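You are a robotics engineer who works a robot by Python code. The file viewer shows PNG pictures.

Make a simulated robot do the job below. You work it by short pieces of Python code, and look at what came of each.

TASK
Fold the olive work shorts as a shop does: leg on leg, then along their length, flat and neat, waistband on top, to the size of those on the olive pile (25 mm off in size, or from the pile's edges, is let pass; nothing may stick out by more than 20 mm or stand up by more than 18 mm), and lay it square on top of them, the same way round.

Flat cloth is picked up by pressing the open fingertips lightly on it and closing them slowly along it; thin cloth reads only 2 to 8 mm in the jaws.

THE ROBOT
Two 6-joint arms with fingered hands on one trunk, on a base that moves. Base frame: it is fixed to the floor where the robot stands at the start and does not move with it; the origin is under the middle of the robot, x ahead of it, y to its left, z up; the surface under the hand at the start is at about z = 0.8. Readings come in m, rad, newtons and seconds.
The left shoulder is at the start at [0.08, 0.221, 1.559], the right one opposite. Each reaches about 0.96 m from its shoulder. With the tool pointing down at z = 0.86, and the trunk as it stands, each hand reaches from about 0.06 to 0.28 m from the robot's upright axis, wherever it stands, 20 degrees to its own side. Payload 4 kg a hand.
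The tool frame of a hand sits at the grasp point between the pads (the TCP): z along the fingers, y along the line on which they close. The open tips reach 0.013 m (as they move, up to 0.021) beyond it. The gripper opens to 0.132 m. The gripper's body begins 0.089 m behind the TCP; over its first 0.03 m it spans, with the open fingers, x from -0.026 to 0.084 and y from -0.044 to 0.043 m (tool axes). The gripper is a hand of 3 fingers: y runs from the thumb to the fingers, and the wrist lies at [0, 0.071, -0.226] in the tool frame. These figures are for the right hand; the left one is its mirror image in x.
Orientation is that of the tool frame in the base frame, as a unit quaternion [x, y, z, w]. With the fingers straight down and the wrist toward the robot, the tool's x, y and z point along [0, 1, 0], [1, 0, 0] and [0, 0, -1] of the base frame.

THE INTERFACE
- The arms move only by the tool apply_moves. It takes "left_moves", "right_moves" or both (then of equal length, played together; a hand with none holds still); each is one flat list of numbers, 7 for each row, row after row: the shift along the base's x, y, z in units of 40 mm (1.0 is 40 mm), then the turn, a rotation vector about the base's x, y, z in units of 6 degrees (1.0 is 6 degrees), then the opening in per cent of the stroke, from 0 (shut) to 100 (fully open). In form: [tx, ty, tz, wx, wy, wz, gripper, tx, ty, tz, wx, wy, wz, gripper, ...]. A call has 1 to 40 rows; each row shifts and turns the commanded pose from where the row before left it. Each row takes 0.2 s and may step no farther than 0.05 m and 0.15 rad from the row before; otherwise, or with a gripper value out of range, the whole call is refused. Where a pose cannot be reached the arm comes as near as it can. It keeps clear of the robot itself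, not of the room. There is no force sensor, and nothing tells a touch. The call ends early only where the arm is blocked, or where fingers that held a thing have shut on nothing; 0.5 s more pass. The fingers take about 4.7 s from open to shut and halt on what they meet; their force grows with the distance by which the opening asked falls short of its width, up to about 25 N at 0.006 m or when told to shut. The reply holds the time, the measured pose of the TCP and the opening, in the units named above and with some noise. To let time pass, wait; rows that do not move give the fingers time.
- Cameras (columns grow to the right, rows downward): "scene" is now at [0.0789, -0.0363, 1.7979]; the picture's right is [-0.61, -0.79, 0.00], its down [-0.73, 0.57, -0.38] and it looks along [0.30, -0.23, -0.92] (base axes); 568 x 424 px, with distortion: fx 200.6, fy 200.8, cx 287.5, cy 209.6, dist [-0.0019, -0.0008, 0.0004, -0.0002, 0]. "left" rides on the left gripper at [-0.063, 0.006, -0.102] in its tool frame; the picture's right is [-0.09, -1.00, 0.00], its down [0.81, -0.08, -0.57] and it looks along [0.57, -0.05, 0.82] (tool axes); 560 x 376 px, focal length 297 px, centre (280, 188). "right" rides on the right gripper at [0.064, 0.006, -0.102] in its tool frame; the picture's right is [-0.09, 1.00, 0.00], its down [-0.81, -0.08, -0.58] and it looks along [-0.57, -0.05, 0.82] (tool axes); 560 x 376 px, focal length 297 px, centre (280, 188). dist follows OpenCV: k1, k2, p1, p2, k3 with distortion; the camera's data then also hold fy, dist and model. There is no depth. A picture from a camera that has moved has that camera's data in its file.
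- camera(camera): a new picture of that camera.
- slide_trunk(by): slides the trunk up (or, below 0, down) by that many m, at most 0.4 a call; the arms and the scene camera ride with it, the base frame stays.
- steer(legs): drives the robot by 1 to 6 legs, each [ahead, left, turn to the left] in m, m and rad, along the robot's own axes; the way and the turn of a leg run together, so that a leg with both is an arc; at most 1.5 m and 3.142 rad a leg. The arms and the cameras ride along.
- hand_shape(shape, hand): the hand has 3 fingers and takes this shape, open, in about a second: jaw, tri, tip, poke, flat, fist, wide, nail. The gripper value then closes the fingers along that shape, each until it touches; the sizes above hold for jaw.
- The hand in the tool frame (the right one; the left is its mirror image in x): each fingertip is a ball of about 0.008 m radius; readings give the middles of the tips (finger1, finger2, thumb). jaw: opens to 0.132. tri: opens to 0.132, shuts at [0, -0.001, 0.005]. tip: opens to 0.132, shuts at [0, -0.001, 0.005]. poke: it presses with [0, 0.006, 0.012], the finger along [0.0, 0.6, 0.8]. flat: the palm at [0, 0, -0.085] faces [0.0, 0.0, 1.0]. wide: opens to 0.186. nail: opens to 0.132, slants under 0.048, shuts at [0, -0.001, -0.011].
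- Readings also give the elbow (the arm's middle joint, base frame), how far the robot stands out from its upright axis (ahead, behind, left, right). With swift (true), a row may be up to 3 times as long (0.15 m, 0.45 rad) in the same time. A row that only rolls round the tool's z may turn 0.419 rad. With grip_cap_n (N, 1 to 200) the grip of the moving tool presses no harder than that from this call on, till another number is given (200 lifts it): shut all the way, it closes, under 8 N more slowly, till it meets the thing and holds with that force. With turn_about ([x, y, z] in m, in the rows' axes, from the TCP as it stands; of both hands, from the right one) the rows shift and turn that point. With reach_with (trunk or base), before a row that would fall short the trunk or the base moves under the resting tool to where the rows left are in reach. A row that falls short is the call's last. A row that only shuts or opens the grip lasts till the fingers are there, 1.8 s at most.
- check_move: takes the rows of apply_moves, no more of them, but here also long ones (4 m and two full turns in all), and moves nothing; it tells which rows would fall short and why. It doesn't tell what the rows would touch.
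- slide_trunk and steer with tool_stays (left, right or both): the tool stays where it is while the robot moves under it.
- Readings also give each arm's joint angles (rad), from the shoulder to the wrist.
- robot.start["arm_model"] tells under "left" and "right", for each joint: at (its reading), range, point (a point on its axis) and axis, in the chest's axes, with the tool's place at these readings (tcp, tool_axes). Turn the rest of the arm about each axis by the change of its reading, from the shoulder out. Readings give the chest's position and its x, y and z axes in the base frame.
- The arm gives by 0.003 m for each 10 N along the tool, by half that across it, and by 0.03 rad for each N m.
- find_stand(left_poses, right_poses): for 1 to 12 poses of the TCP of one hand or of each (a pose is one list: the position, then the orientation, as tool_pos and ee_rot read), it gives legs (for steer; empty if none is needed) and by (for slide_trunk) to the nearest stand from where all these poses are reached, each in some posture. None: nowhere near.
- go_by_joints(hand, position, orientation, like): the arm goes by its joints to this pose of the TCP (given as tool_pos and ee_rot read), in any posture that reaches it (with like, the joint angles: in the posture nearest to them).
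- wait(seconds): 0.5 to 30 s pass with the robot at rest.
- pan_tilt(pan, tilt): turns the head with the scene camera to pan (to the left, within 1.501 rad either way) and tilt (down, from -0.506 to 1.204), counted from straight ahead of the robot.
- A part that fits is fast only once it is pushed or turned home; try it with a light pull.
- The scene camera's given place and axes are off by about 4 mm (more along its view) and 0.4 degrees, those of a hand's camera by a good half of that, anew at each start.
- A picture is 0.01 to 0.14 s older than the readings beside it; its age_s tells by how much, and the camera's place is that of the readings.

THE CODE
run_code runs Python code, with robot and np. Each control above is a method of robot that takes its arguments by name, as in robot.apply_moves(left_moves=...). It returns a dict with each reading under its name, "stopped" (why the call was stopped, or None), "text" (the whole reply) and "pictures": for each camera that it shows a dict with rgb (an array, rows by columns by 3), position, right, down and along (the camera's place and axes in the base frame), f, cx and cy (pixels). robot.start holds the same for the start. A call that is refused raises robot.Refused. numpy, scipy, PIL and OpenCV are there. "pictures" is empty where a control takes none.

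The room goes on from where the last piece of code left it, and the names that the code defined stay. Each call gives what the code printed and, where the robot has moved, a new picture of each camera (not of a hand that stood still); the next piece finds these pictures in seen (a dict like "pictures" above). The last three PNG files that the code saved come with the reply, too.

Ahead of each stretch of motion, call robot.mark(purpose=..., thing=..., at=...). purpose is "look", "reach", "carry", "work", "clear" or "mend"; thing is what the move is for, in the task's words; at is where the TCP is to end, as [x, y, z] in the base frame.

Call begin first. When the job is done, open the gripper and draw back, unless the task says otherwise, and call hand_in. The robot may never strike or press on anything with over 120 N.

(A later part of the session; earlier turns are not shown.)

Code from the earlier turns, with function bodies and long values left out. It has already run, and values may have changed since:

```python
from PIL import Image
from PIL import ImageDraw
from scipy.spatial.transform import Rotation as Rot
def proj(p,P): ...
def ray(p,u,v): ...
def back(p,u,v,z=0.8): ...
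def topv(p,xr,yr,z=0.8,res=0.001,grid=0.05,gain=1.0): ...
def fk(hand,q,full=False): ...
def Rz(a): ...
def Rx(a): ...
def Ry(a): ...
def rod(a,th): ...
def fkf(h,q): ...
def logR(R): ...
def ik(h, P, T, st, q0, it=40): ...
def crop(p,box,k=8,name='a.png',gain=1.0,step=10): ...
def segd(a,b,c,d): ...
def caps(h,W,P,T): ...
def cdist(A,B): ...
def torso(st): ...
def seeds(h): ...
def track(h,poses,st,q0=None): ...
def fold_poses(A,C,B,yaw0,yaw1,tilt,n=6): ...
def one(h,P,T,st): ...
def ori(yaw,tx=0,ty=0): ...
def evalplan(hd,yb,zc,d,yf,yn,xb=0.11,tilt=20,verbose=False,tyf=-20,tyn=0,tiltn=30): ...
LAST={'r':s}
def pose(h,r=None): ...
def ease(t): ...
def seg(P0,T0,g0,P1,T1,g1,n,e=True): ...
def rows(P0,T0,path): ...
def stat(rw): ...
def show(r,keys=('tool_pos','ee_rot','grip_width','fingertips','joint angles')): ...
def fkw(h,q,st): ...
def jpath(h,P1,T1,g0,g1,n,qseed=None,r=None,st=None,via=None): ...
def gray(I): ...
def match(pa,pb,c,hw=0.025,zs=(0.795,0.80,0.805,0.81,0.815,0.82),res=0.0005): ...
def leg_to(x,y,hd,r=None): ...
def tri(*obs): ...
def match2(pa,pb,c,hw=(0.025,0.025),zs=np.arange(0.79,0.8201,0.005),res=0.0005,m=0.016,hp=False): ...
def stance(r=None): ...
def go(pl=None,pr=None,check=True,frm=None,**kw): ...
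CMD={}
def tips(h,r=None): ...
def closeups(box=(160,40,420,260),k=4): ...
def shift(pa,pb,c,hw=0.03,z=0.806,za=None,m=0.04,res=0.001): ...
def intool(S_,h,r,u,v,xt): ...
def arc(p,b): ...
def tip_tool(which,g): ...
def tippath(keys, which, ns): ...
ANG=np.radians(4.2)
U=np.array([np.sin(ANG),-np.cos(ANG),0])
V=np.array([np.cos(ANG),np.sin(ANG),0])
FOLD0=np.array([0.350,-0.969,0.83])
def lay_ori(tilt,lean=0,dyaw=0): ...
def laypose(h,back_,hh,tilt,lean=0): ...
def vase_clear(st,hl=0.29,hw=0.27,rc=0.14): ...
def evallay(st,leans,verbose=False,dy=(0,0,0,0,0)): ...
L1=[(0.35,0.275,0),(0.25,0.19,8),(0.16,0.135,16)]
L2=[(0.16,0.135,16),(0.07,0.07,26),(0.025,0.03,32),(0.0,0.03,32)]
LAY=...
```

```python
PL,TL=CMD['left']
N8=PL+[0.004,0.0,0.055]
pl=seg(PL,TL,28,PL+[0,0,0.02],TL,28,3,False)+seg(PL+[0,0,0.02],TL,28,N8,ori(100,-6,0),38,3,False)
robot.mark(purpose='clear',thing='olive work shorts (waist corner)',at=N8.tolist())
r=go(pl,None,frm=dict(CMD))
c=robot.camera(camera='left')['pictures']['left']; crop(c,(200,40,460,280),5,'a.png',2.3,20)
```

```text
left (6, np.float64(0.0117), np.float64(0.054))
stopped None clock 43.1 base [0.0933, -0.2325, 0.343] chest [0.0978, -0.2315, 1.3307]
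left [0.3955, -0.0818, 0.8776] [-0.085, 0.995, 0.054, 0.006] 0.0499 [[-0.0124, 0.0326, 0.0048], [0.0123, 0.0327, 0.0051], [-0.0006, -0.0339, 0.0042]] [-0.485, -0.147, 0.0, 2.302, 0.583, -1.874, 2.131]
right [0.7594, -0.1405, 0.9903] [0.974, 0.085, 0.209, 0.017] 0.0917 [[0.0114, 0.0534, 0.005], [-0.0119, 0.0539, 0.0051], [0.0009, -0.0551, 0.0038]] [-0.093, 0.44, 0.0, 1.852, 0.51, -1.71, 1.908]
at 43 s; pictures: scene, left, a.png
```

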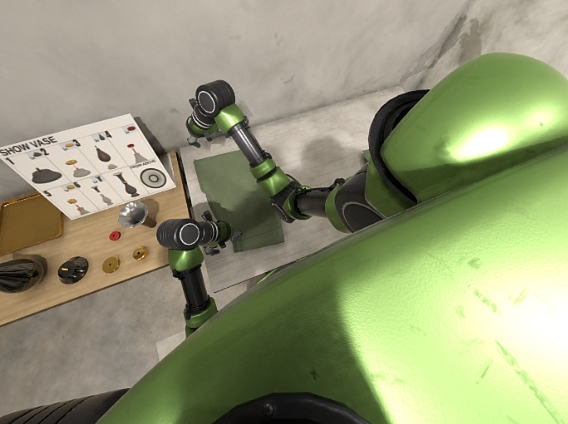

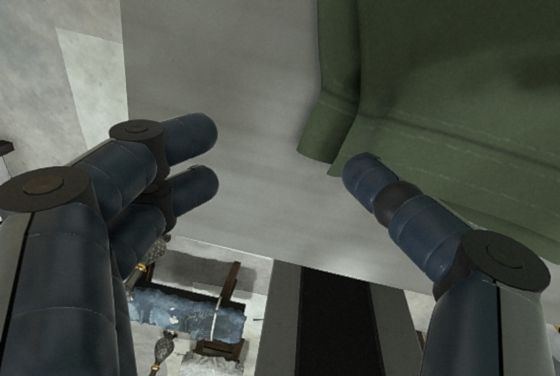

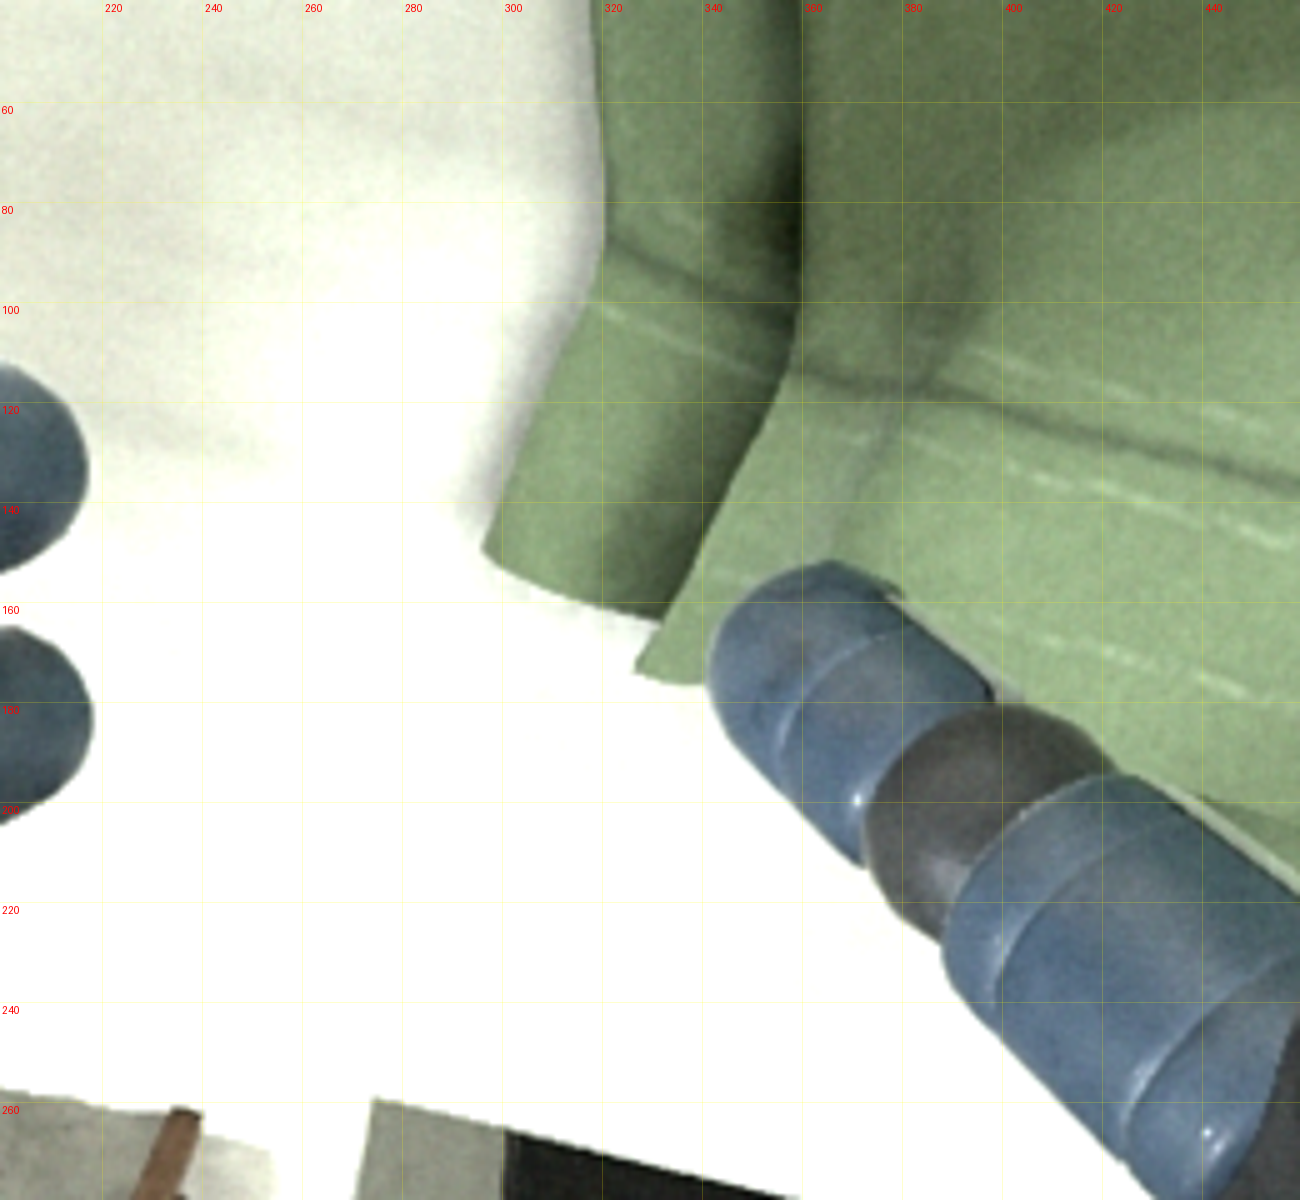

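```python
S12=dict(seen); p=S12['left']; print(p['position'])
for nm,(u,v) in dict(lowcorner=(296,149),lowseam=(320.5,86),lowedge=(332,163),seambase=(385,117)).items(): print(nm,np.round(back(p,u,v,0.809),4))
for z in(0.812,0.82,0.825,0.83): print(z,'corner',np.round(back(p,326.5,173.5,z),4),'seamtop',np.round(back(p,357,114,z),4))
GL=np.array([0.646,-0.078,0.818]); GR=np.array([0.634,-0.272,0.818])
for st in (stance(),(0.10,-0.37,np.radians(-15),1.33),(0.10,-0.33,np.radians(0),1.33)):
  print(np.round(st,2))
  for yaw in(160,166,171,176.4):
    q,e,WL,mg=ik('left',GL,ori(yaw),st,[0,0.3,0,1.5,0,-0.8,2.8],80); q2,e2,WR,mg2=ik('right',GR,ori(176.4),st,[0,0.3,0,1.5,0,-0.8,-2.6],80)
    print('  ',yaw,np.round(q,2),round(e,4),'|',np.round(q2,2),round(e2,4),round(cdist(caps('left',WL,GL,ori(yaw)),caps('right',WR,GR,ori(176.4))),3))
```

```text
[ 0.4561 -0.0764  0.9803]
lowcorner [ 0.3737 -0.0906  0.809 ]
lowseam [ 0.415  -0.0923  0.809 ]
lowedge [ 0.3715 -0.1156  0.809 ]
seambase [ 0.4092 -0.1335  0.809 ]
0.812 corner [ 0.3646 -0.1143  0.812 ] seamtop [ 0.407 -0.117  0.812]
0.82 corner [ 0.369  -0.1125  0.82  ] seamtop [ 0.4094 -0.1151  0.82  ]
0.825 corner [ 0.3717 -0.1113  0.825 ] seamtop [ 0.4108 -0.1139  0.825 ]
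0.83 corner [ 0.3744 -0.1102  0.83  ] seamtop [ 0.4123 -0.1127  0.83  ]
[ 0.1  -0.23  0.34  1.33]
   160 [-0.46  0.3   0.    1.56  0.16 -1.18  2.9 ] 0.0 | [-0.08 -0.05  0.    2.   -0.32 -1.32 -2.67] 0.0 0.086
   166 [-0.48  0.3   0.    1.56  0.08 -1.17  3.  ] 0.0062 | [-0.08 -0.05  0.    2.   -0.32 -1.32 -2.67] 0.0 0.083
   171 [-0.49  0.3   0.    1.56  0.01 -1.16  3.  ] 0.0338 | [-0.08 -0.05  0.    2.   -0.32 -1.32 -2.67] 0.0 0.081
   176.4 [-0.5   0.3   0.    1.56 -0.07 -1.17  3.  ] 0.0637 | [-0.08 -0.05  0.    2.   -0.32 -1.32 -2.67] 0.0 0.078
[ 0.1  -0.37 -0.26  1.33]
   160 [ 0.6  -0.01  0.    1.96  0.43 -1.39  2.49] 0.0 | [-0.91  0.5   0.    1.26 -0.46 -1.23 -2.39] 0.0 0.086
   166 [ 0.59 -0.02  0.    1.97  0.36 -1.35  2.6 ] 0.0 | [-0.91  0.5   0.    1.26 -0.46 -1.23 -2.39] 0.0 0.083
   171 [ 0.57 -0.03  0.    1.98  0.3  -1.32  2.69] 0.0 | [-0.91  0.5   0.    1.26 -0.46 -1.23 -2.39] 0.0 0.081
   176.4 [ 0.56 -0.04  0.    1.99  0.24 -1.29  2.8 ] 0.0 | [-0.91  0.5   0.    1.26 -0.46 -1.23 -2.39] 0.0 0.075
[ 0.1  -0.33  0.    1.33]
   160 [ 0.14  0.08  0.    1.85  0.32 -1.31  2.67] 0.0 | [-0.64  0.27  0.    1.6  -0.44 -1.33 -2.46] 0.0 0.086
   166 [ 0.12  0.08  0.    1.86  0.24 -1.28  2.79] 0.0 | [-0.64  0.27  0.    1.6  -0.44 -1.33 -2.46] 0.0 0.083
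   171 [ 0.1   0.07  0.    1.86  0.18 -1.26  2.88] 0.0 | [-0.64  0.27  0.    1.6  -0.44 -1.33 -2.46] 0.0 0.081
   176.4 [ 0.09  0.07  0.    1.87  0.1  -1.25  2.99] 0.0 | [-0.64  0.27  0.    1.6  -0.44 -1.33 -2.46] 0.0 0.078
at 43 s; pictures: none, as the robot has not moved
```

```python
def evalpair(st,PL_,TL_,PR_,TR_,q=None):
    out={}
    for h,P,T,sd in(('left',PL_,TL_,[0,0.3,0,1.5,0.3,-1.2,2.5]),('right',PR_,TR_,[0,0.3,0,1.5,-0.4,-1.2,-2.4])):
        qq,e,W,mg=ik(h,P,T,st,sd if q is None else q[h],60)
        if e>2e-3: return 'fail '+h
        out[h]=(qq,caps(h,W,P,T),mg)
    return dict(mL=round(float(out['left'][2]),2),mR=round(float(out['right'][2]),2),el=round(float(min(out['left'][0][3],out['right'][0][3])),2),aa=round(float(cdist(out['left'][1],out['right'][1])),3),tor=round(float(cdist(out['right'][1][2:],torso(st))),3))
for hd in(-40,-46,-52):
  for xb in(0.11,):
    for yA in(-0.24,-0.29):
        print(hd,xb,yA,'pick',[evalpair((xb,yA,np.radians(hd),z),GL,ori(176.4),GR,ori(176.4)) for z in(1.33,1.38)])
        for z in (1.55,):
            print('      lifted',evalpair((xb,yA,np.radians(hd),z),GL+[-0.03,0,0.28],ori(176.4),GR+[-0.03,0,0.28],ori(176.4)))
    for yB in(-0.50,-0.53):
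        st=lambda z:(xb,yB,np.radians(hd),z)
        lp=lambda b_,hh,t,l:(*laypose('left',b_,hh,t,l*0.5),*laypose('right',b_,hh,t,l))
        print('   B',yB,vase_clear(st(0)),'D0',evalpair(st(1.55),*lp(0.24,0.275,0,-12)),'D1',evalpair(st(1.55),*lp(0.10,0.09,18,-5)))
        print('        G0',evalpair(st(1.37),*lp(0.10,0.09,18,-5)),'G1',evalpair(st(1.37),*lp(0.01,0.03,32,0)))
```

```text
-40 0.11 -0.24 pick [{'mL': 0.1, 'mR': 0.32, 'el': 1.2, 'aa': 0.078, 'tor': 0.03}, {'mL': 0.13, 'mR': 0.37, 'el': 1.05, 'aa': 0.078, 'tor': 0.031}]
      lifted {'mL': 0.09, 'mR': 0.27, 'el': 1.46, 'aa': 0.078, 'tor': 0.017}
-40 0.11 -0.29 pick [{'mL': 0.27, 'mR': 0.42, 'el': 1.1, 'aa': 0.072, 'tor': 0.029}, {'mL': 0.31, 'mR': 0.48, 'el': 0.93, 'aa': 0.071, 'tor': 0.03}]
      lifted {'mL': 0.18, 'mR': 0.36, 'el': 1.38, 'aa': 0.071, 'tor': 0.013}
   B -0.5 (0.091, 0.448) D0 {'mL': 0.42, 'mR': 0.08, 'el': 2.14, 'aa': 0.079, 'tor': -0.002} D1 {'mL': 0.35, 'mR': 0.62, 'el': 0.99, 'aa': 0.086, 'tor': 0.02}
        G0 {'mL': 0.28, 'mR': 0.11, 'el': 1.49, 'aa': 0.086, 'tor': 0.035} G1 fail left
   B -0.53 (0.067, 0.448) D0 {'mL': 0.36, 'mR': 0.02, 'el': 2.2, 'aa': 0.073, 'tor': -0.011} D1 {'mL': 0.37, 'mR': 0.59, 'el': 1.13, 'aa': 0.083, 'tor': 0.016}
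        G0 {'mL': 0.3, 'mR': 0.09, 'el': 1.6, 'aa': 0.085, 'tor': 0.026} G1 {'mL': 0.24, 'mR': 0.19, 'el': 0.57, 'aa': 0.08, 'tor': 0.083}
-46 0.11 -0.24 pick [{'mL': 0.19, 'mR': 0.3, 'el': 1.1, 'aa': 0.076, 'tor': 0.029}, {'mL': 0.23, 'mR': 0.35, 'el': 0.93, 'aa': 0.076, 'tor': 0.031}]
      lifted {'mL': 0.14, 'mR': 0.25, 'el': 1.38, 'aa': 0.076, 'tor': 0.013}
-46 0.11 -0.29 pick [{'mL': 0.35, 'mR': 0.4, 'el': 0.99, 'aa': 0.051, 'tor': 0.013}, {'mL': 0.4, 'mR': 0.47, 'el': 0.8, 'aa': 0.049, 'tor': 0.014}]
      lifted {'mL': 0.18, 'mR': 0.34, 'el': 1.3, 'aa': 0.04, 'tor': 0.007}
   B -0.5 (0.077, 0.448) D0 {'mL': 0.36, 'mR': 0.11, 'el': 2.21, 'aa': 0.078, 'tor': -0.006} D1 {'mL': 0.34, 'mR': 0.62, 'el': 1.13, 'aa': 0.086, 'tor': 0.024}
        G0 {'mL': 0.28, 'mR': 0.13, 'el': 1.59, 'aa': 0.086, 'tor': 0.038} G1 {'mL': 0.22, 'mR': 0.23, 'el': 0.53, 'aa': 0.081, 'tor': 0.106}
   B -0.53 (0.053, 0.448) D0 {'mL': 0.3, 'mR': 0.05, 'el': 2.2, 'aa': 0.071, 'tor': -0.015} D1 {'mL': 0.37, 'mR': 0.6, 'el': 1.25, 'aa': 0.082, 'tor': 0.018}
        G0 {'mL': 0.3, 'mR': 0.1, 'el': 1.69, 'aa': 0.085, 'tor': 0.029} G1 {'mL': 0.23, 'mR': 0.21, 'el': 0.83, 'aa': 0.079, 'tor': 0.089}
-52 0.11 -0.24 pick [{'mL': 0.28, 'mR': 0.28, 'el': 1.0, 'aa': 0.05, 'tor': 0.014}, {'mL': 0.33, 'mR': 0.34, 'el': 0.81, 'aa': 0.048, 'tor': 0.015}]
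      lifted {'mL': 0.14, 'mR': 0.23, 'el': 1.3, 'aa': 0.041, 'tor': 0.009}
-52 0.11 -0.29 pick [{'mL': 0.39, 'mR': 0.39, 'el': 0.88, 'aa': 0.015, 'tor': -0.003}, {'mL': 0.42, 'mR': 0.47, 'el': 0.66, 'aa': 0.014, 'tor': -0.001}]
      lifted {'mL': 0.19, 'mR': 0.32, 'el': 1.22, 'aa': 0.005, 'tor': -0.011}
   B -0.5 (0.066, 0.445) D0 {'mL': 0.29, 'mR': 0.14, 'el': 2.17, 'aa': 0.075, 'tor': -0.012} D1 {'mL': 0.35, 'mR': 0.63, 'el': 1.24, 'aa': 0.085, 'tor': 0.027}
        G0 {'mL': 0.28, 'mR': 0.14, 'el': 1.69, 'aa': 0.086, 'tor': 0.041} G1 {'mL': 0.21, 'mR': 0.27, 'el': 0.81, 'aa': 0.08, 'tor': 0.112}
   B -0.53 (0.041, 0.445) D0 {'mL': 0.24, 'mR': 0.09, 'el': 2.15, 'aa': 0.067, 'tor': -0.02} D1 {'mL': 0.37, 'mR': 0.61, 'el': 1.35, 'aa': 0.081, 'tor': 0.019}
        G0 {'mL': 0.29, 'mR': 0.12, 'el': 1.78, 'aa': 0.084, 'tor': 0.03} G1 {'mL': 0.23, 'mR': 0.24, 'el': 1.01, 'aa': 0.079, 'tor': 0.095}
at 43 s; pictures: none, as the robot has not moved
```

```python
HL=np.array([0.636,-0.078,0.90]); HR=np.array([0.626,-0.272,0.90])
n=36
pl,qL=jpath('left',HL,ori(156),38,48,n,qseed=[-0.46,0.3,0,1.6,0.16,-1.3,2.85])
pr,qR=jpath('right',HR,ori(176.4),70,48,n,qseed=[-0.08,-0.05,0,2.1,-0.32,-1.4,-2.67],via=[0.22,-0.08,0,0,0,0,0])
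# evener pace for the long roll
def jpath2(h,q1,g0,g1,n,via=None,w=0.25):
    r=LAST['r']; st=stance(); q0=np.array(r[h+'_joint angles'],float); P0,T0=pose(h)
    Pm,Tm=fkw(h,q0,st); dP=P0-Pm; dR=Rot.from_matrix(T0@Tm.T).as_rotvec(); out=[]; qs=[]
    for i in range(1,n+1):
        t=i/n; t=(1-w)*t+w*t*t*(3-2*t); q=q0+(q1-q0)*t+(0 if via is None else np.array(via)*np.sin(np.pi*t))
        P,T=fkw(h,q,st); out.append((P+dP*(1-t),Rot.from_rotvec(dR*(1-t)).as_matrix()@T,g0+(g1-g0)*i/n)); qs.append(q)
    return out,qs
pr,qsR=jpath2('right',qR,70,48,38,via=[0.25,-0.05,0,-0.05,0,0,0],w=0.2)
pl,qsL=jpath2('left',qL,38,48,38,via=[0,0,0,0.08,0,0,0],w=0.7)
st=stance()
for i in range(0,38,3):
    WL=ik('left',pl[i][0],pl[i][1],st,qsL[i],1)[2]; WR=ik('right',pr[i][0],pr[i][1],st,qsR[i],1)[2]
    print(i,np.round(pl[i][0],3),np.round(pr[i][0],3),np.round(pr[i][1][:,2],2),round(cdist(caps('left',WL,*pl[i][:2]),caps('right',WR,*pr[i][:2])),3))
r=go(pl,pr,check='only')
```

```text
0 [ 0.398 -0.082  0.878] [ 0.771 -0.152  0.989] [ 0.47 -0.01 -0.88] 0.138
3 [ 0.409 -0.082  0.88 ] [ 0.801 -0.188  0.986] [ 0.63 -0.03 -0.78] 0.151
6 [ 0.424 -0.081  0.884] [ 0.825 -0.221  0.986] [ 0.76 -0.02 -0.65] 0.159
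9 [ 0.444 -0.081  0.889] [ 0.839 -0.244  0.988] [ 0.86  0.05 -0.51] 0.167
12 [ 0.467 -0.081  0.895] [ 0.842 -0.256  0.988] [ 0.9   0.17 -0.41] 0.174
15 [ 0.492 -0.081  0.9  ] [ 0.833 -0.256  0.984] [ 0.88  0.33 -0.35] 0.178
18 [ 0.518 -0.081  0.903] [ 0.812 -0.246  0.973] [ 0.79  0.5  -0.36] 0.164
21 [ 0.544 -0.081  0.905] [ 0.78  -0.232  0.958] [ 0.64  0.63 -0.44] 0.141
24 [ 0.568 -0.08   0.905] [ 0.743 -0.222  0.939] [ 0.45  0.69 -0.57] 0.138
27 [ 0.59  -0.08   0.904] [ 0.704 -0.221  0.92 ] [ 0.26  0.64 -0.72] 0.111
30 [ 0.609 -0.079  0.902] [ 0.67  -0.229  0.905] [ 0.11  0.5  -0.86] 0.094
33 [ 0.624 -0.079  0.901] [ 0.644 -0.245  0.898] [ 0.02  0.3  -0.95] 0.097
36 [ 0.634 -0.078  0.9  ] [ 0.629 -0.265  0.898] [-0.01  0.07 -1.  ] 0.091
left (38, np.float64(0.0087), np.float64(0.036))
right (38, np.float64(0.0164), np.float64(0.141))
every row is in reach
left fingertips at the last pose, as now bent (base frame): [[0.611, -0.053, 0.895], [0.602, -0.075, 0.895], [0.668, -0.091, 0.896]]
right fingertips at the last pose, as now bent (base frame): [[0.572, -0.281, 0.895], [0.574, -0.257, 0.895], [0.682, -0.275, 0.895]]
at 43 s; pictures: scene
```

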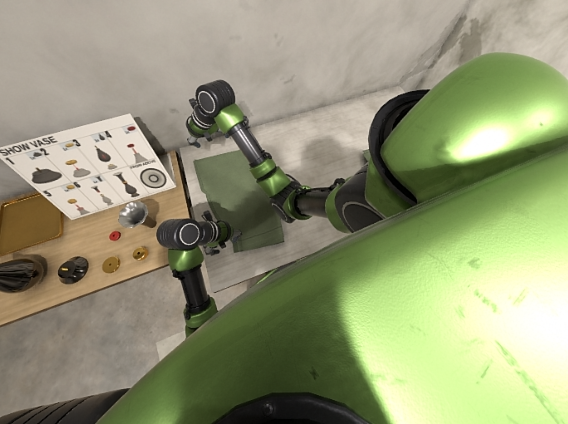

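```python
robot.mark(purpose='reach',thing='olive work shorts (cross-fold line)',at=HR.tolist())
r=go(pl,pr)
```

```text
left (38, np.float64(0.0087), np.float64(0.036))
right (38, np.float64(0.0164), np.float64(0.141))
stopped None clock 52.0 base [0.0933, -0.2325, 0.343] chest [0.0981, -0.2318, 1.3307]
left [0.6363, -0.0778, 0.8995] [-0.544, 0.839, 0.001, 0.0] 0.0622 [[-0.0123, 0.0392, 0.0047], [0.0123, 0.0392, 0.0055], [-0.0003, -0.0397, 0.0038]] [-0.454, 0.344, 0.0, 1.749, 0.199, -1.417, 2.868]
right [0.6267, -0.2721, 0.8993] [-0.686, 0.728, 0.001, -0.001] 0.0631 [[0.0116, 0.0395, 0.0057], [-0.0115, 0.0408, 0.0053], [0.0002, -0.0398, 0.0048]] [-0.093, 0.016, 0.0, 2.187, -0.312, -1.566, -2.747]
at 52 s; pictures: scene, right, left
```

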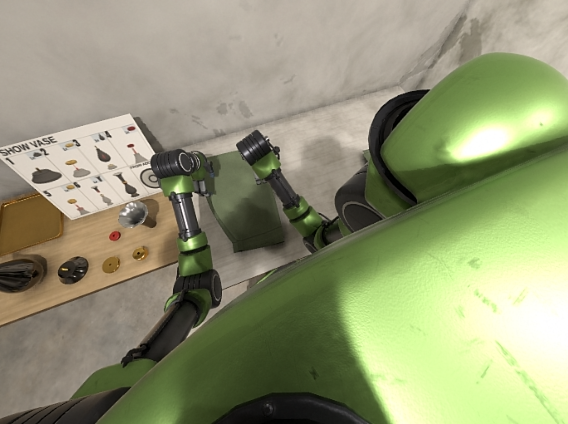

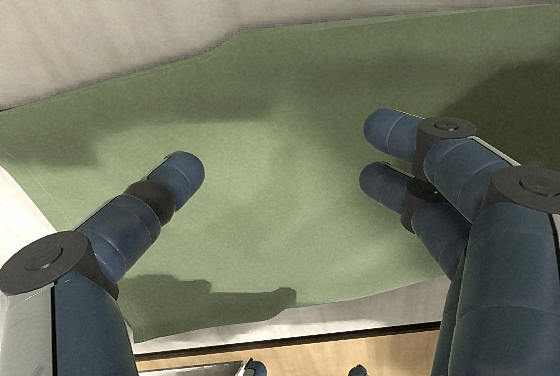

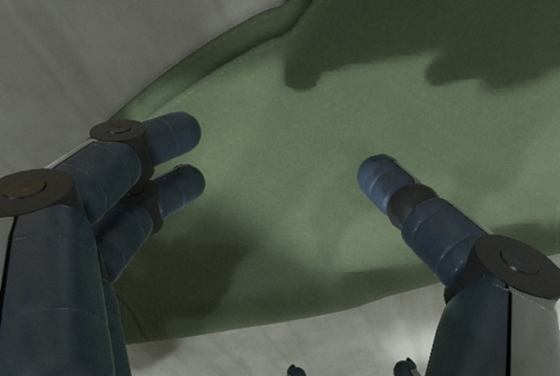

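```python
S13=dict(seen)
for hd in(10,0,-10,-20,-30,-46):
    print(hd,evalpair((0.098,-0.24,np.radians(hd),1.33),HL,ori(156),HR,ori(176.4)))
lg=leg_to(0.10,-0.25,np.radians(-46)); print(lg)
robot.mark(purpose='reach',thing='olive work shorts (cross-fold line)',at=HR.tolist())
r=robot.steer(legs=[lg],tool_stays='both'); show(r); print(r['text'][:300])
```

```text
10 {'mL': 0.13, 'mR': 0.29, 'el': 1.9, 'aa': 0.087, 'tor': 0.043}
0 {'mL': 0.14, 'mR': 0.3, 'el': 1.94, 'aa': 0.087, 'tor': 0.048}
-10 {'mL': 0.17, 'mR': 0.3, 'el': 1.8, 'aa': 0.087, 'tor': 0.049}
-20 {'mL': 0.22, 'mR': 0.29, 'el': 1.66, 'aa': 0.087, 'tor': 0.048}
-30 {'mL': 0.25, 'mR': 0.28, 'el': 1.51, 'aa': 0.087, 'tor': 0.045}
-46 {'mL': 0.2, 'mR': 0.24, 'el': 1.27, 'aa': 0.082, 'tor': 0.033}
[0.0111099154123835, -0.01639480312223644, -1.1458514559173916]
stopped None clock 61.5 base [0.099, -0.248, -0.772] chest [0.1102, -0.2449, 1.3309]
left [0.633, -0.0614, 0.8994] [-0.556, 0.831, -0.002, -0.002] 0.0622 [[-0.0123, 0.0392, 0.0047], [0.0123, 0.0392, 0.0055], [-0.0003, -0.0397, 0.0038]] [1.194, -0.168, 0.0, 2.382, 0.494, -1.669, 2.52]
right [0.6284, -0.2555, 0.8994] [-0.694, 0.72, 0.002, -0.003] 0.0631 [[0.0116, 0.0395, 0.0057], [-0.0115, 0.0408, 0.0053], [0.0002, -0.0398, 0.0048]] [-1.134, 0.628, 0.0, 1.286, -0.264, -1.265, -2.751]
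clock: 61.5
left_tool_pos: [0.633, -0.0614, 0.8994]
left_ee_rot: [-0.556, 0.831, -0.002, -0.002]
left_grip_width: 0.0622
left_shape: jaw
left_fingertips: [[-0.0123, 0.0392, 0.0047], [0.0123, 0.0392, 0.0055], [-0.0003, -0.0397, 0.0038]]
left_joint angles: [1.194, -0.168, 0.0, 2.382, 0.494, -1.669, 2.
at 61 s; pictures: scene, right, left
```

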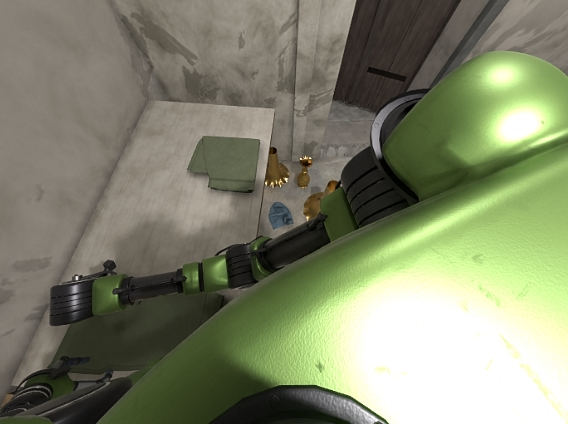

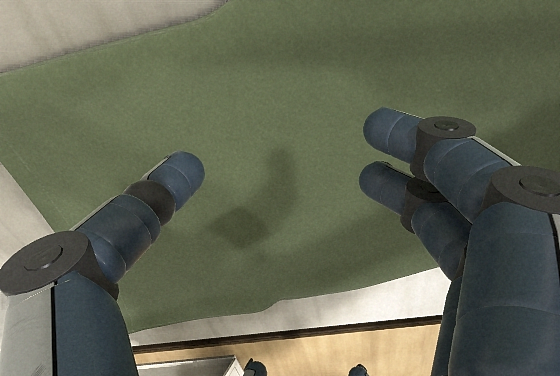

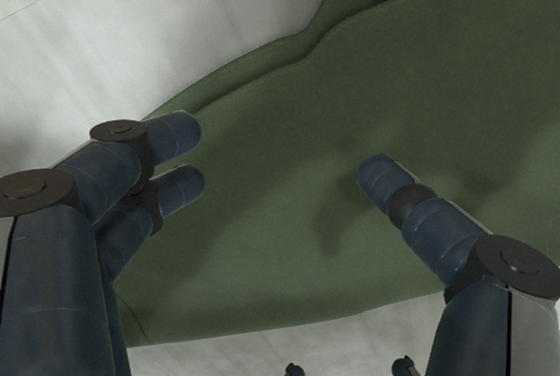

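```python
S14=dict(seen)
I=topv(S14['scene'],(-0.5,0.7),(-1.7,-0.3),z=0.0,res=0.0012,grid=0.1,gain=1.3)
def drawbase(I,st,xr=(-0.5,0.7),yr=(-1.7,-0.3),res=0.0012,hl=0.29,hw=0.26,rc=0.13,col=(0,255,255)):
    D=ImageDraw.Draw(I); pts=[]
    for k,(a,b) in enumerate(((1,1),(-1,1),(-1,-1),(1,-1))):
        for t in np.linspace(k*np.pi/2,(k+1)*np.pi/2,8):
            p=Rz(st[2])[:2,:2]@np.array([a*(hl-rc)+rc*np.cos(t),b*(hw-rc)+rc*np.sin(t)])+st[:2]; pts.append(((yr[1]-p[1])/res,(xr[1]-p[0])/res))
    D.line(pts+pts[:1],fill=col,width=2)
drawbase(I,np.array([0.10,-0.51,-0.772])); drawbase(I,np.array([0.0955,-0.464,0.344]),col=(255,0,255)); I.save('a.png')
topv(S14['scene'],(0.25,0.7),(-1.05,-0.6),z=0.83,res=0.0005,gain=1.4).save('b.png')
A=topv(S14['left'],(0.52,0.76),(-0.16,0.0),z=0.811,res=0.0003,gain=1.7,grid=0.02);B=topv(S13['right'],(0.52,0.76),(-0.36,-0.2),z=0.815,res=0.0003,gain=1.2,grid=0.02)
I=Image.new('RGB',(A.width+B.width,A.height));I.paste(A,(0,0));I.paste(B,(A.width,0));I.save('c.png')
```

```text
at 61 s; pictures: a.png, b.png, c.png
```

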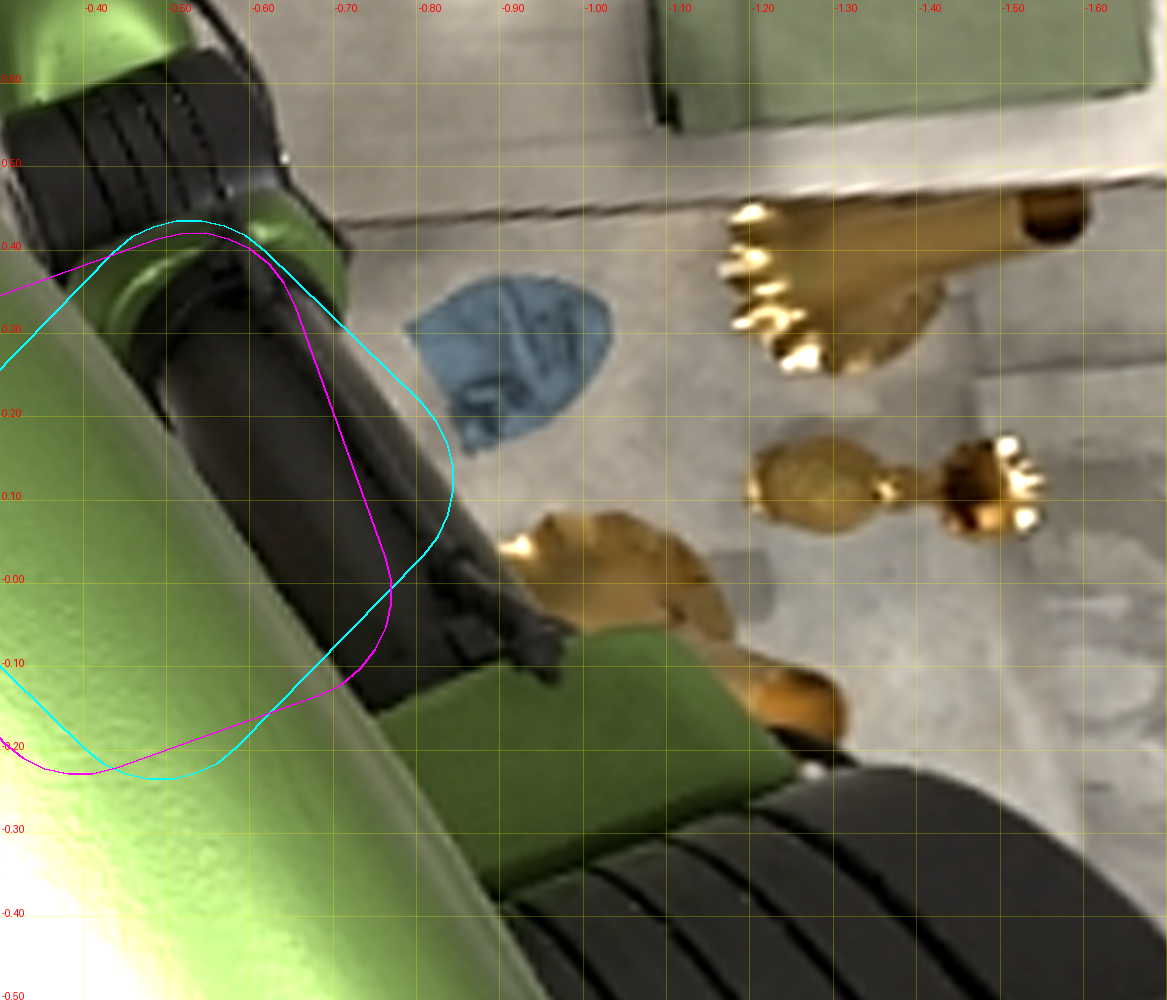

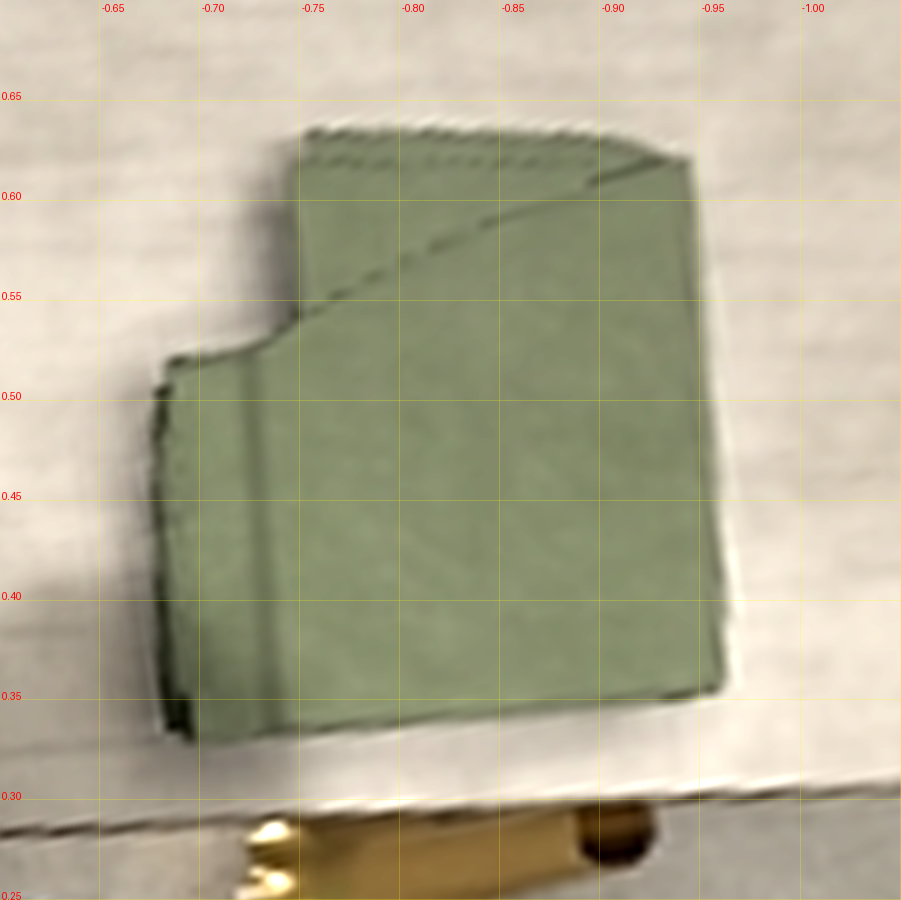

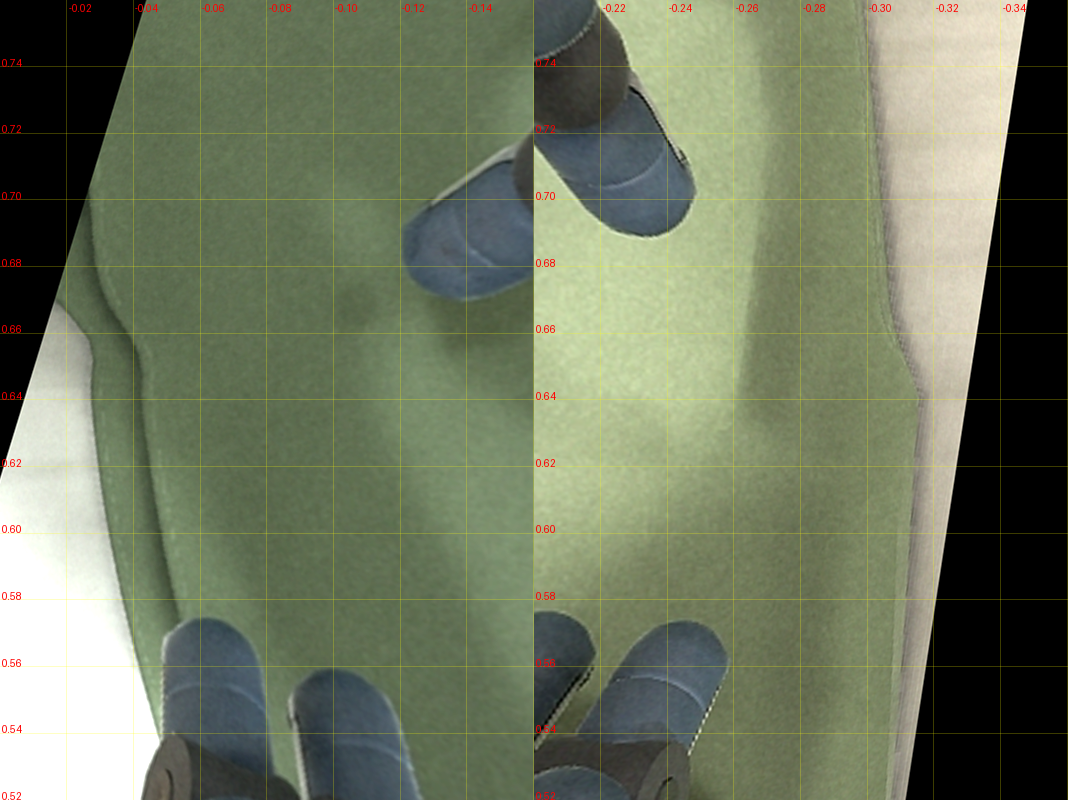

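```python
GL=np.array([0.640,-0.075,0.8160]); GR=np.array([0.634,-0.279,0.8160]); TG=ori(178,0,1.2)
PL,TL=pose('left'); PR,TR=pose('right')
print(evalpair(stance(),GL,TG,GR,TG))
pl=seg(PL,TL,48,GL+[0,0,0.022],TG,36,8)+seg(GL+[0,0,0.022],TG,36,GL,TG,36,5,False)
pr=seg(PR,TR,48,GR+[0,0,0.022],TG,36,8)+seg(GR+[0,0,0.022],TG,36,GR,TG,36,5,False)
robot.mark(purpose='reach',thing='olive work shorts (cross-fold line)',at=GR.tolist())
r=go(pl,pr); print(tips('left'),tips('right'))
```

```text
{'mL': 0.15, 'mR': 0.26, 'el': 1.1, 'aa': 0.088, 'tor': 0.034}
left (13, np.float64(0.0101), np.float64(0.057))
right (13, np.float64(0.0106), np.float64(0.002))
stopped None clock 64.6 base [0.099, -0.248, -0.772] chest [0.1089, -0.2454, 1.3311]
left [0.6395, -0.0753, 0.8178] [-0.694, 0.72, 0.006, -0.005] 0.048 [[-0.0114, 0.0319, 0.0049], [0.0116, 0.0313, 0.0049], [-0.0002, -0.0332, 0.0038]] [1.047, -0.284, 0.0, 2.225, 0.202, -1.279, 2.838]
right [0.6337, -0.2792, 0.8186] [-0.694, 0.72, 0.006, -0.008] 0.0475 [[0.0122, 0.0319, 0.0048], [-0.0122, 0.0323, 0.0048], [-0.0003, -0.0312, 0.0042]] [-1.093, 0.602, 0.0, 1.096, -0.257, -1.058, -2.733]
[[0.608, -0.0627, 0.8134], [0.6077, -0.0857, 0.8134], [0.6726, -0.0763, 0.8135]] [[0.6013, -0.2902, 0.8145], [0.6018, -0.2658, 0.8144], [0.6648, -0.2801, 0.8138]]
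at 65 s; pictures: scene, right, left
```

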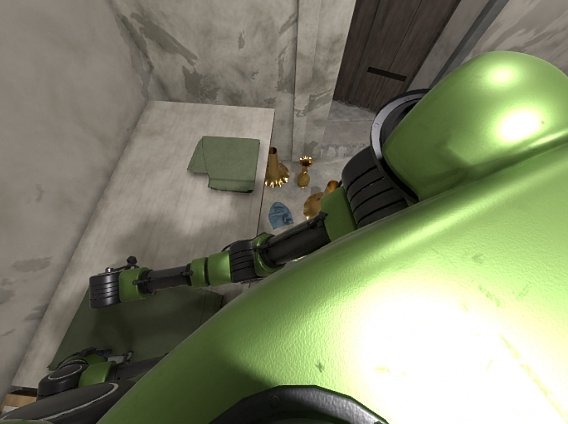

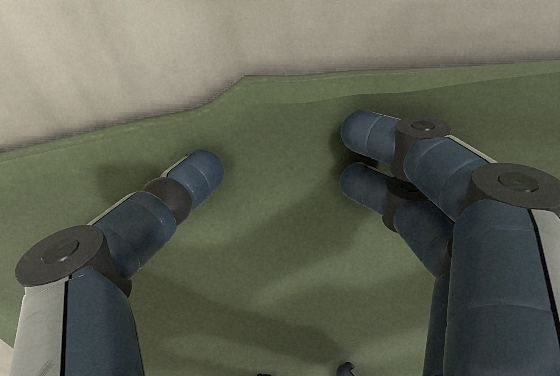

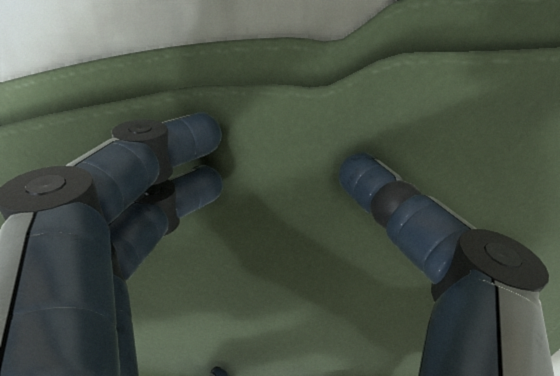

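```python
gs=np.linspace(36,0,14)[1:]; dz=np.minimum(np.arange(1,14)/3,1)*0.0012
robot.mark(purpose='work',thing='olive work shorts (pinch the cross-fold line)',at=GR.tolist())
r=go([(GL-[0,0,d],TG,g) for g,d in zip(gs,dz)],[(GR-[0,0,d*0.5],TG,g) for g,d in zip(gs,dz)],frm=dict(CMD),check=False); print(tips('left'),tips('right'))
closeups((140,0,440,280),4)
```

```text
left (13, np.float64(0.0004), np.float64(0.0))
right (13, np.float64(0.0002), np.float64(0.0))
stopped None clock 69.6 base [0.099, -0.248, -0.772] chest [0.1089, -0.2456, 1.331]
left [0.6395, -0.0756, 0.817] [-0.693, 0.721, 0.006, -0.005] 0.0098 [[-0.0122, 0.0079, 0.0031], [0.0117, 0.0077, 0.0026], [0.001, -0.0065, 0.0003]] [1.047, -0.284, 0.0, 2.222, 0.204, -1.278, 2.838]
right [0.6331, -0.2794, 0.8163] [-0.695, 0.719, 0.006, -0.008] 0.0082 [[0.0127, 0.006, 0.003], [-0.0116, 0.0065, 0.0029], [-0.0003, -0.0046, -0.0004]] [-1.093, 0.599, 0.0, 1.094, -0.257, -1.052, -2.735]
[[0.632, -0.0631, 0.814], [0.6313, -0.087, 0.8145], [0.6459, -0.0769, 0.8166]] [[0.6266, -0.2919, 0.8135], [0.6269, -0.2676, 0.8135], [0.6377, -0.2793, 0.8166]]
at 70 s; pictures: scene, right, left, a.png, b.png
```

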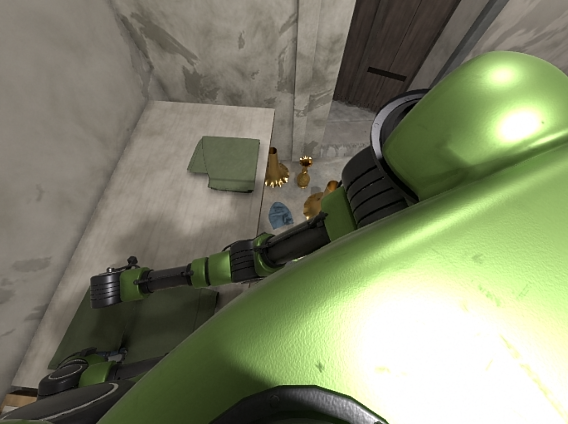

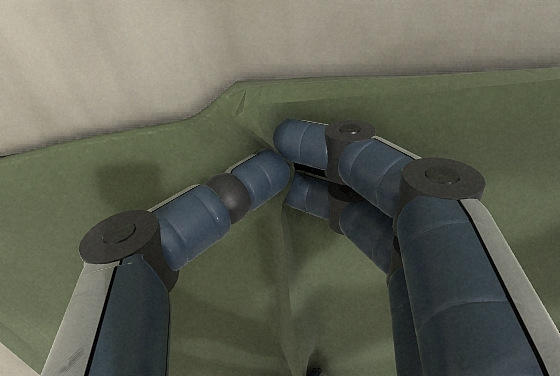

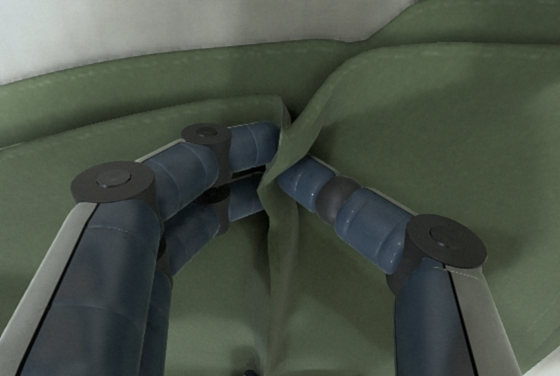

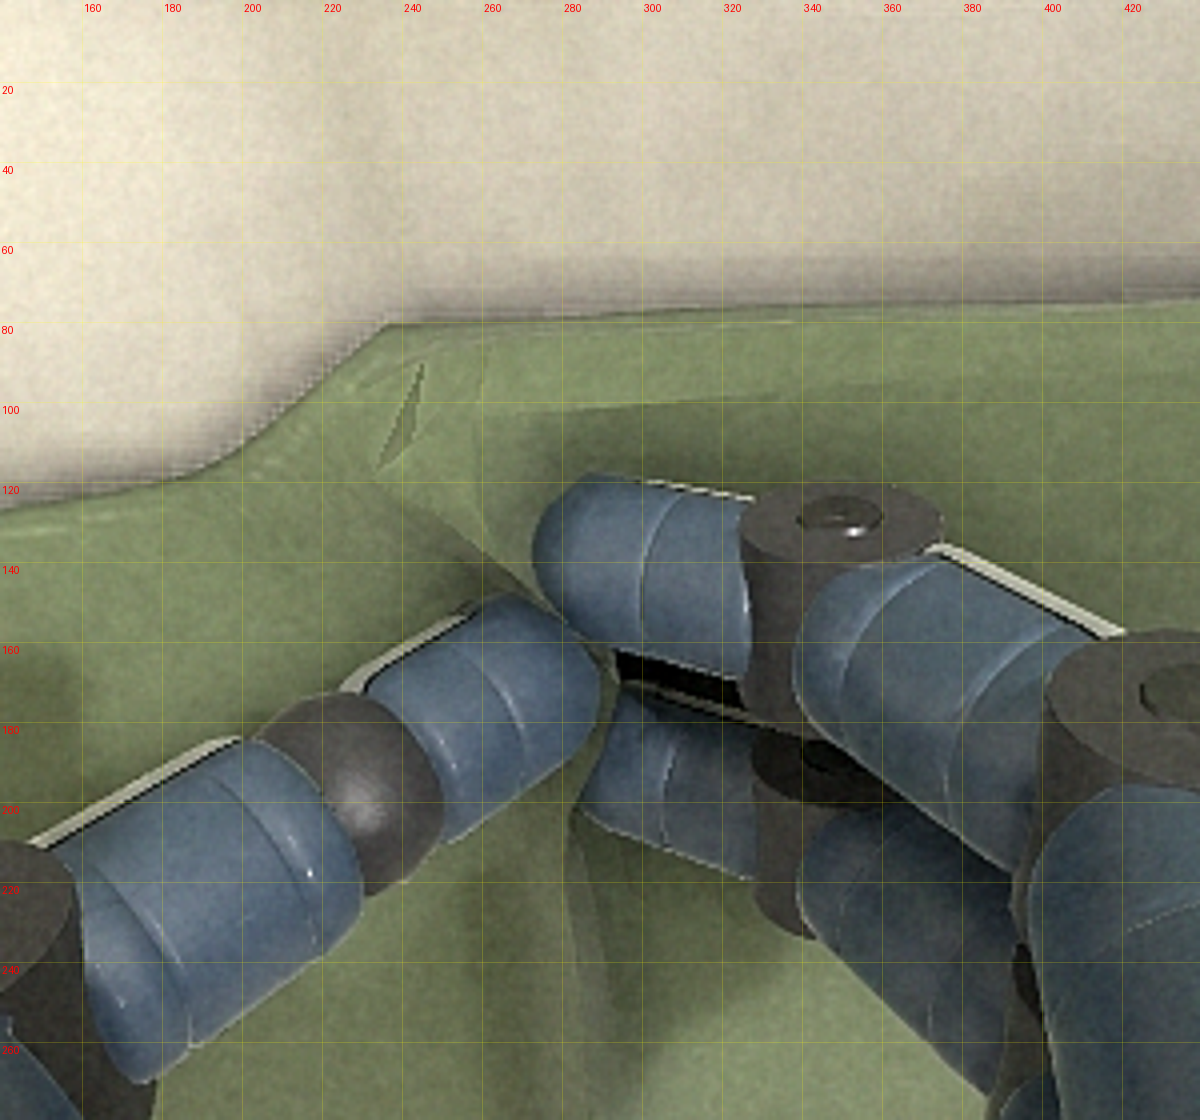

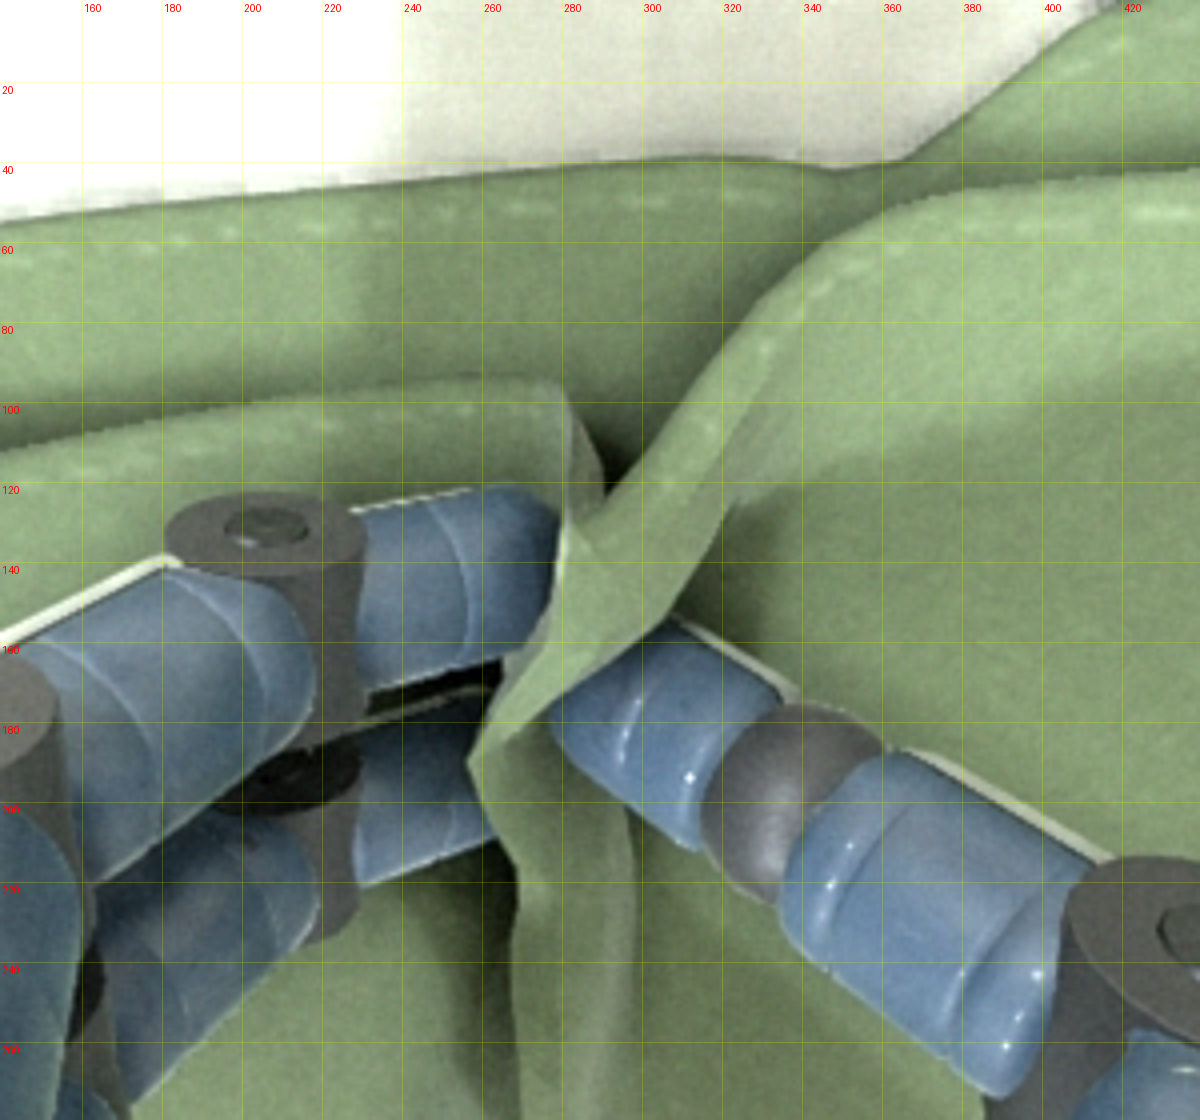

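```python
S15=dict(seen)
PL,TL=CMD['left']; PR,TR=CMD['right']
gs=np.linspace(0,36,10)[1:]
pl=[(PL,TL,g) for g in gs]+seg(PL,TL,36,PL+[0,0.004,0.024],TL,36,3,False)
pr=[(PR,TR,g) for g in gs]+seg(PR,TR,36,PR+[0,-0.004,0.024],TR,36,3,False)
robot.mark(purpose='mend',thing='olive work shorts (pinch missed the lower leg)',at=pr[-1][0].tolist())
r=go(pl,pr,frm=dict(CMD),check=False)
```

```text
left (12, np.float64(0.0081), np.float64(0.0))
right (12, np.float64(0.0081), np.float64(0.0))
stopped None clock 74.4 base [0.099, -0.248, -0.772] chest [0.1099, -0.2455, 1.3309]
left [0.6389, -0.0726, 0.8397] [-0.694, 0.72, 0.006, -0.005] 0.0468 [[-0.0117, 0.0315, 0.0053], [0.0123, 0.0313, 0.0053], [-0.0002, -0.0326, 0.0038]] [1.059, -0.267, 0.0, 2.279, 0.208, -1.351, 2.843]
right [0.632, -0.2851, 0.8398] [-0.695, 0.719, 0.006, -0.008] 0.0475 [[0.0117, 0.0315, 0.0051], [-0.0116, 0.0317, 0.0051], [0.0001, -0.0327, 0.0038]] [-1.084, 0.592, 0.0, 1.178, -0.243, -1.122, -2.765]
at 74 s; pictures: scene, right, left
```

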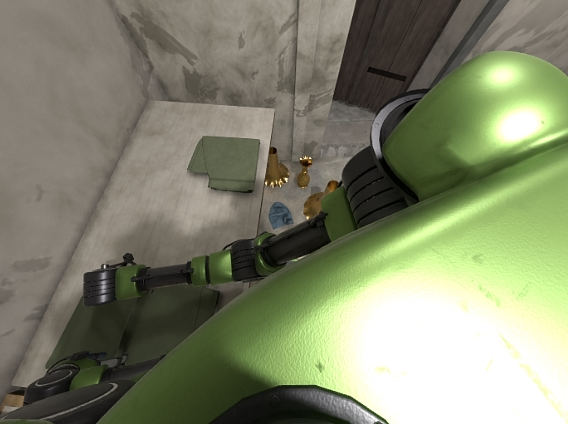

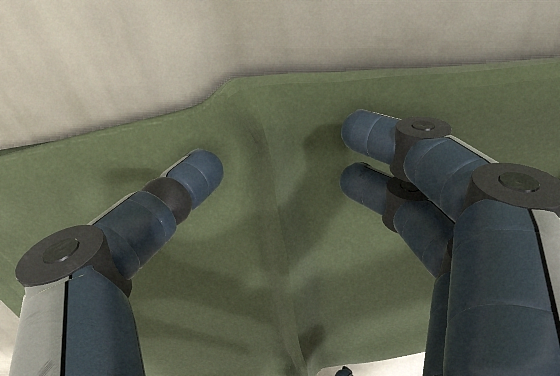

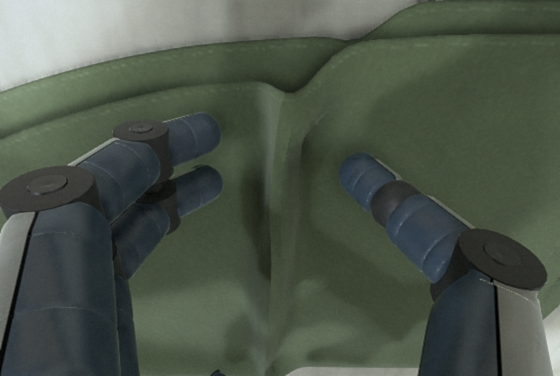

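```python
S16=dict(seen)
topv(S16['left'],(0.54,0.76),(-0.16,0.02),z=0.809,res=0.0002,gain=1.8,grid=0.01).save('a.png')
topv(S16['right'],(0.52,0.76),(-0.36,-0.18),z=0.812,res=0.0002,gain=1.4,grid=0.01).save('b.png')
A=topv(S14['scene'],(0.3,0.95),(-0.5,0.1),z=0.812,res=0.0008,gain=1.9);B=topv(S16['scene'],(0.3,0.95),(-0.5,0.1),z=0.812,res=0.0008,gain=1.9)
I=Image.new('RGB',(A.width*2,A.height));I.paste(A,(0,0));I.paste(B,(A.width,0));I.save('c.png')
```

```text
at 74 s; pictures: a.png, b.png, c.png
```

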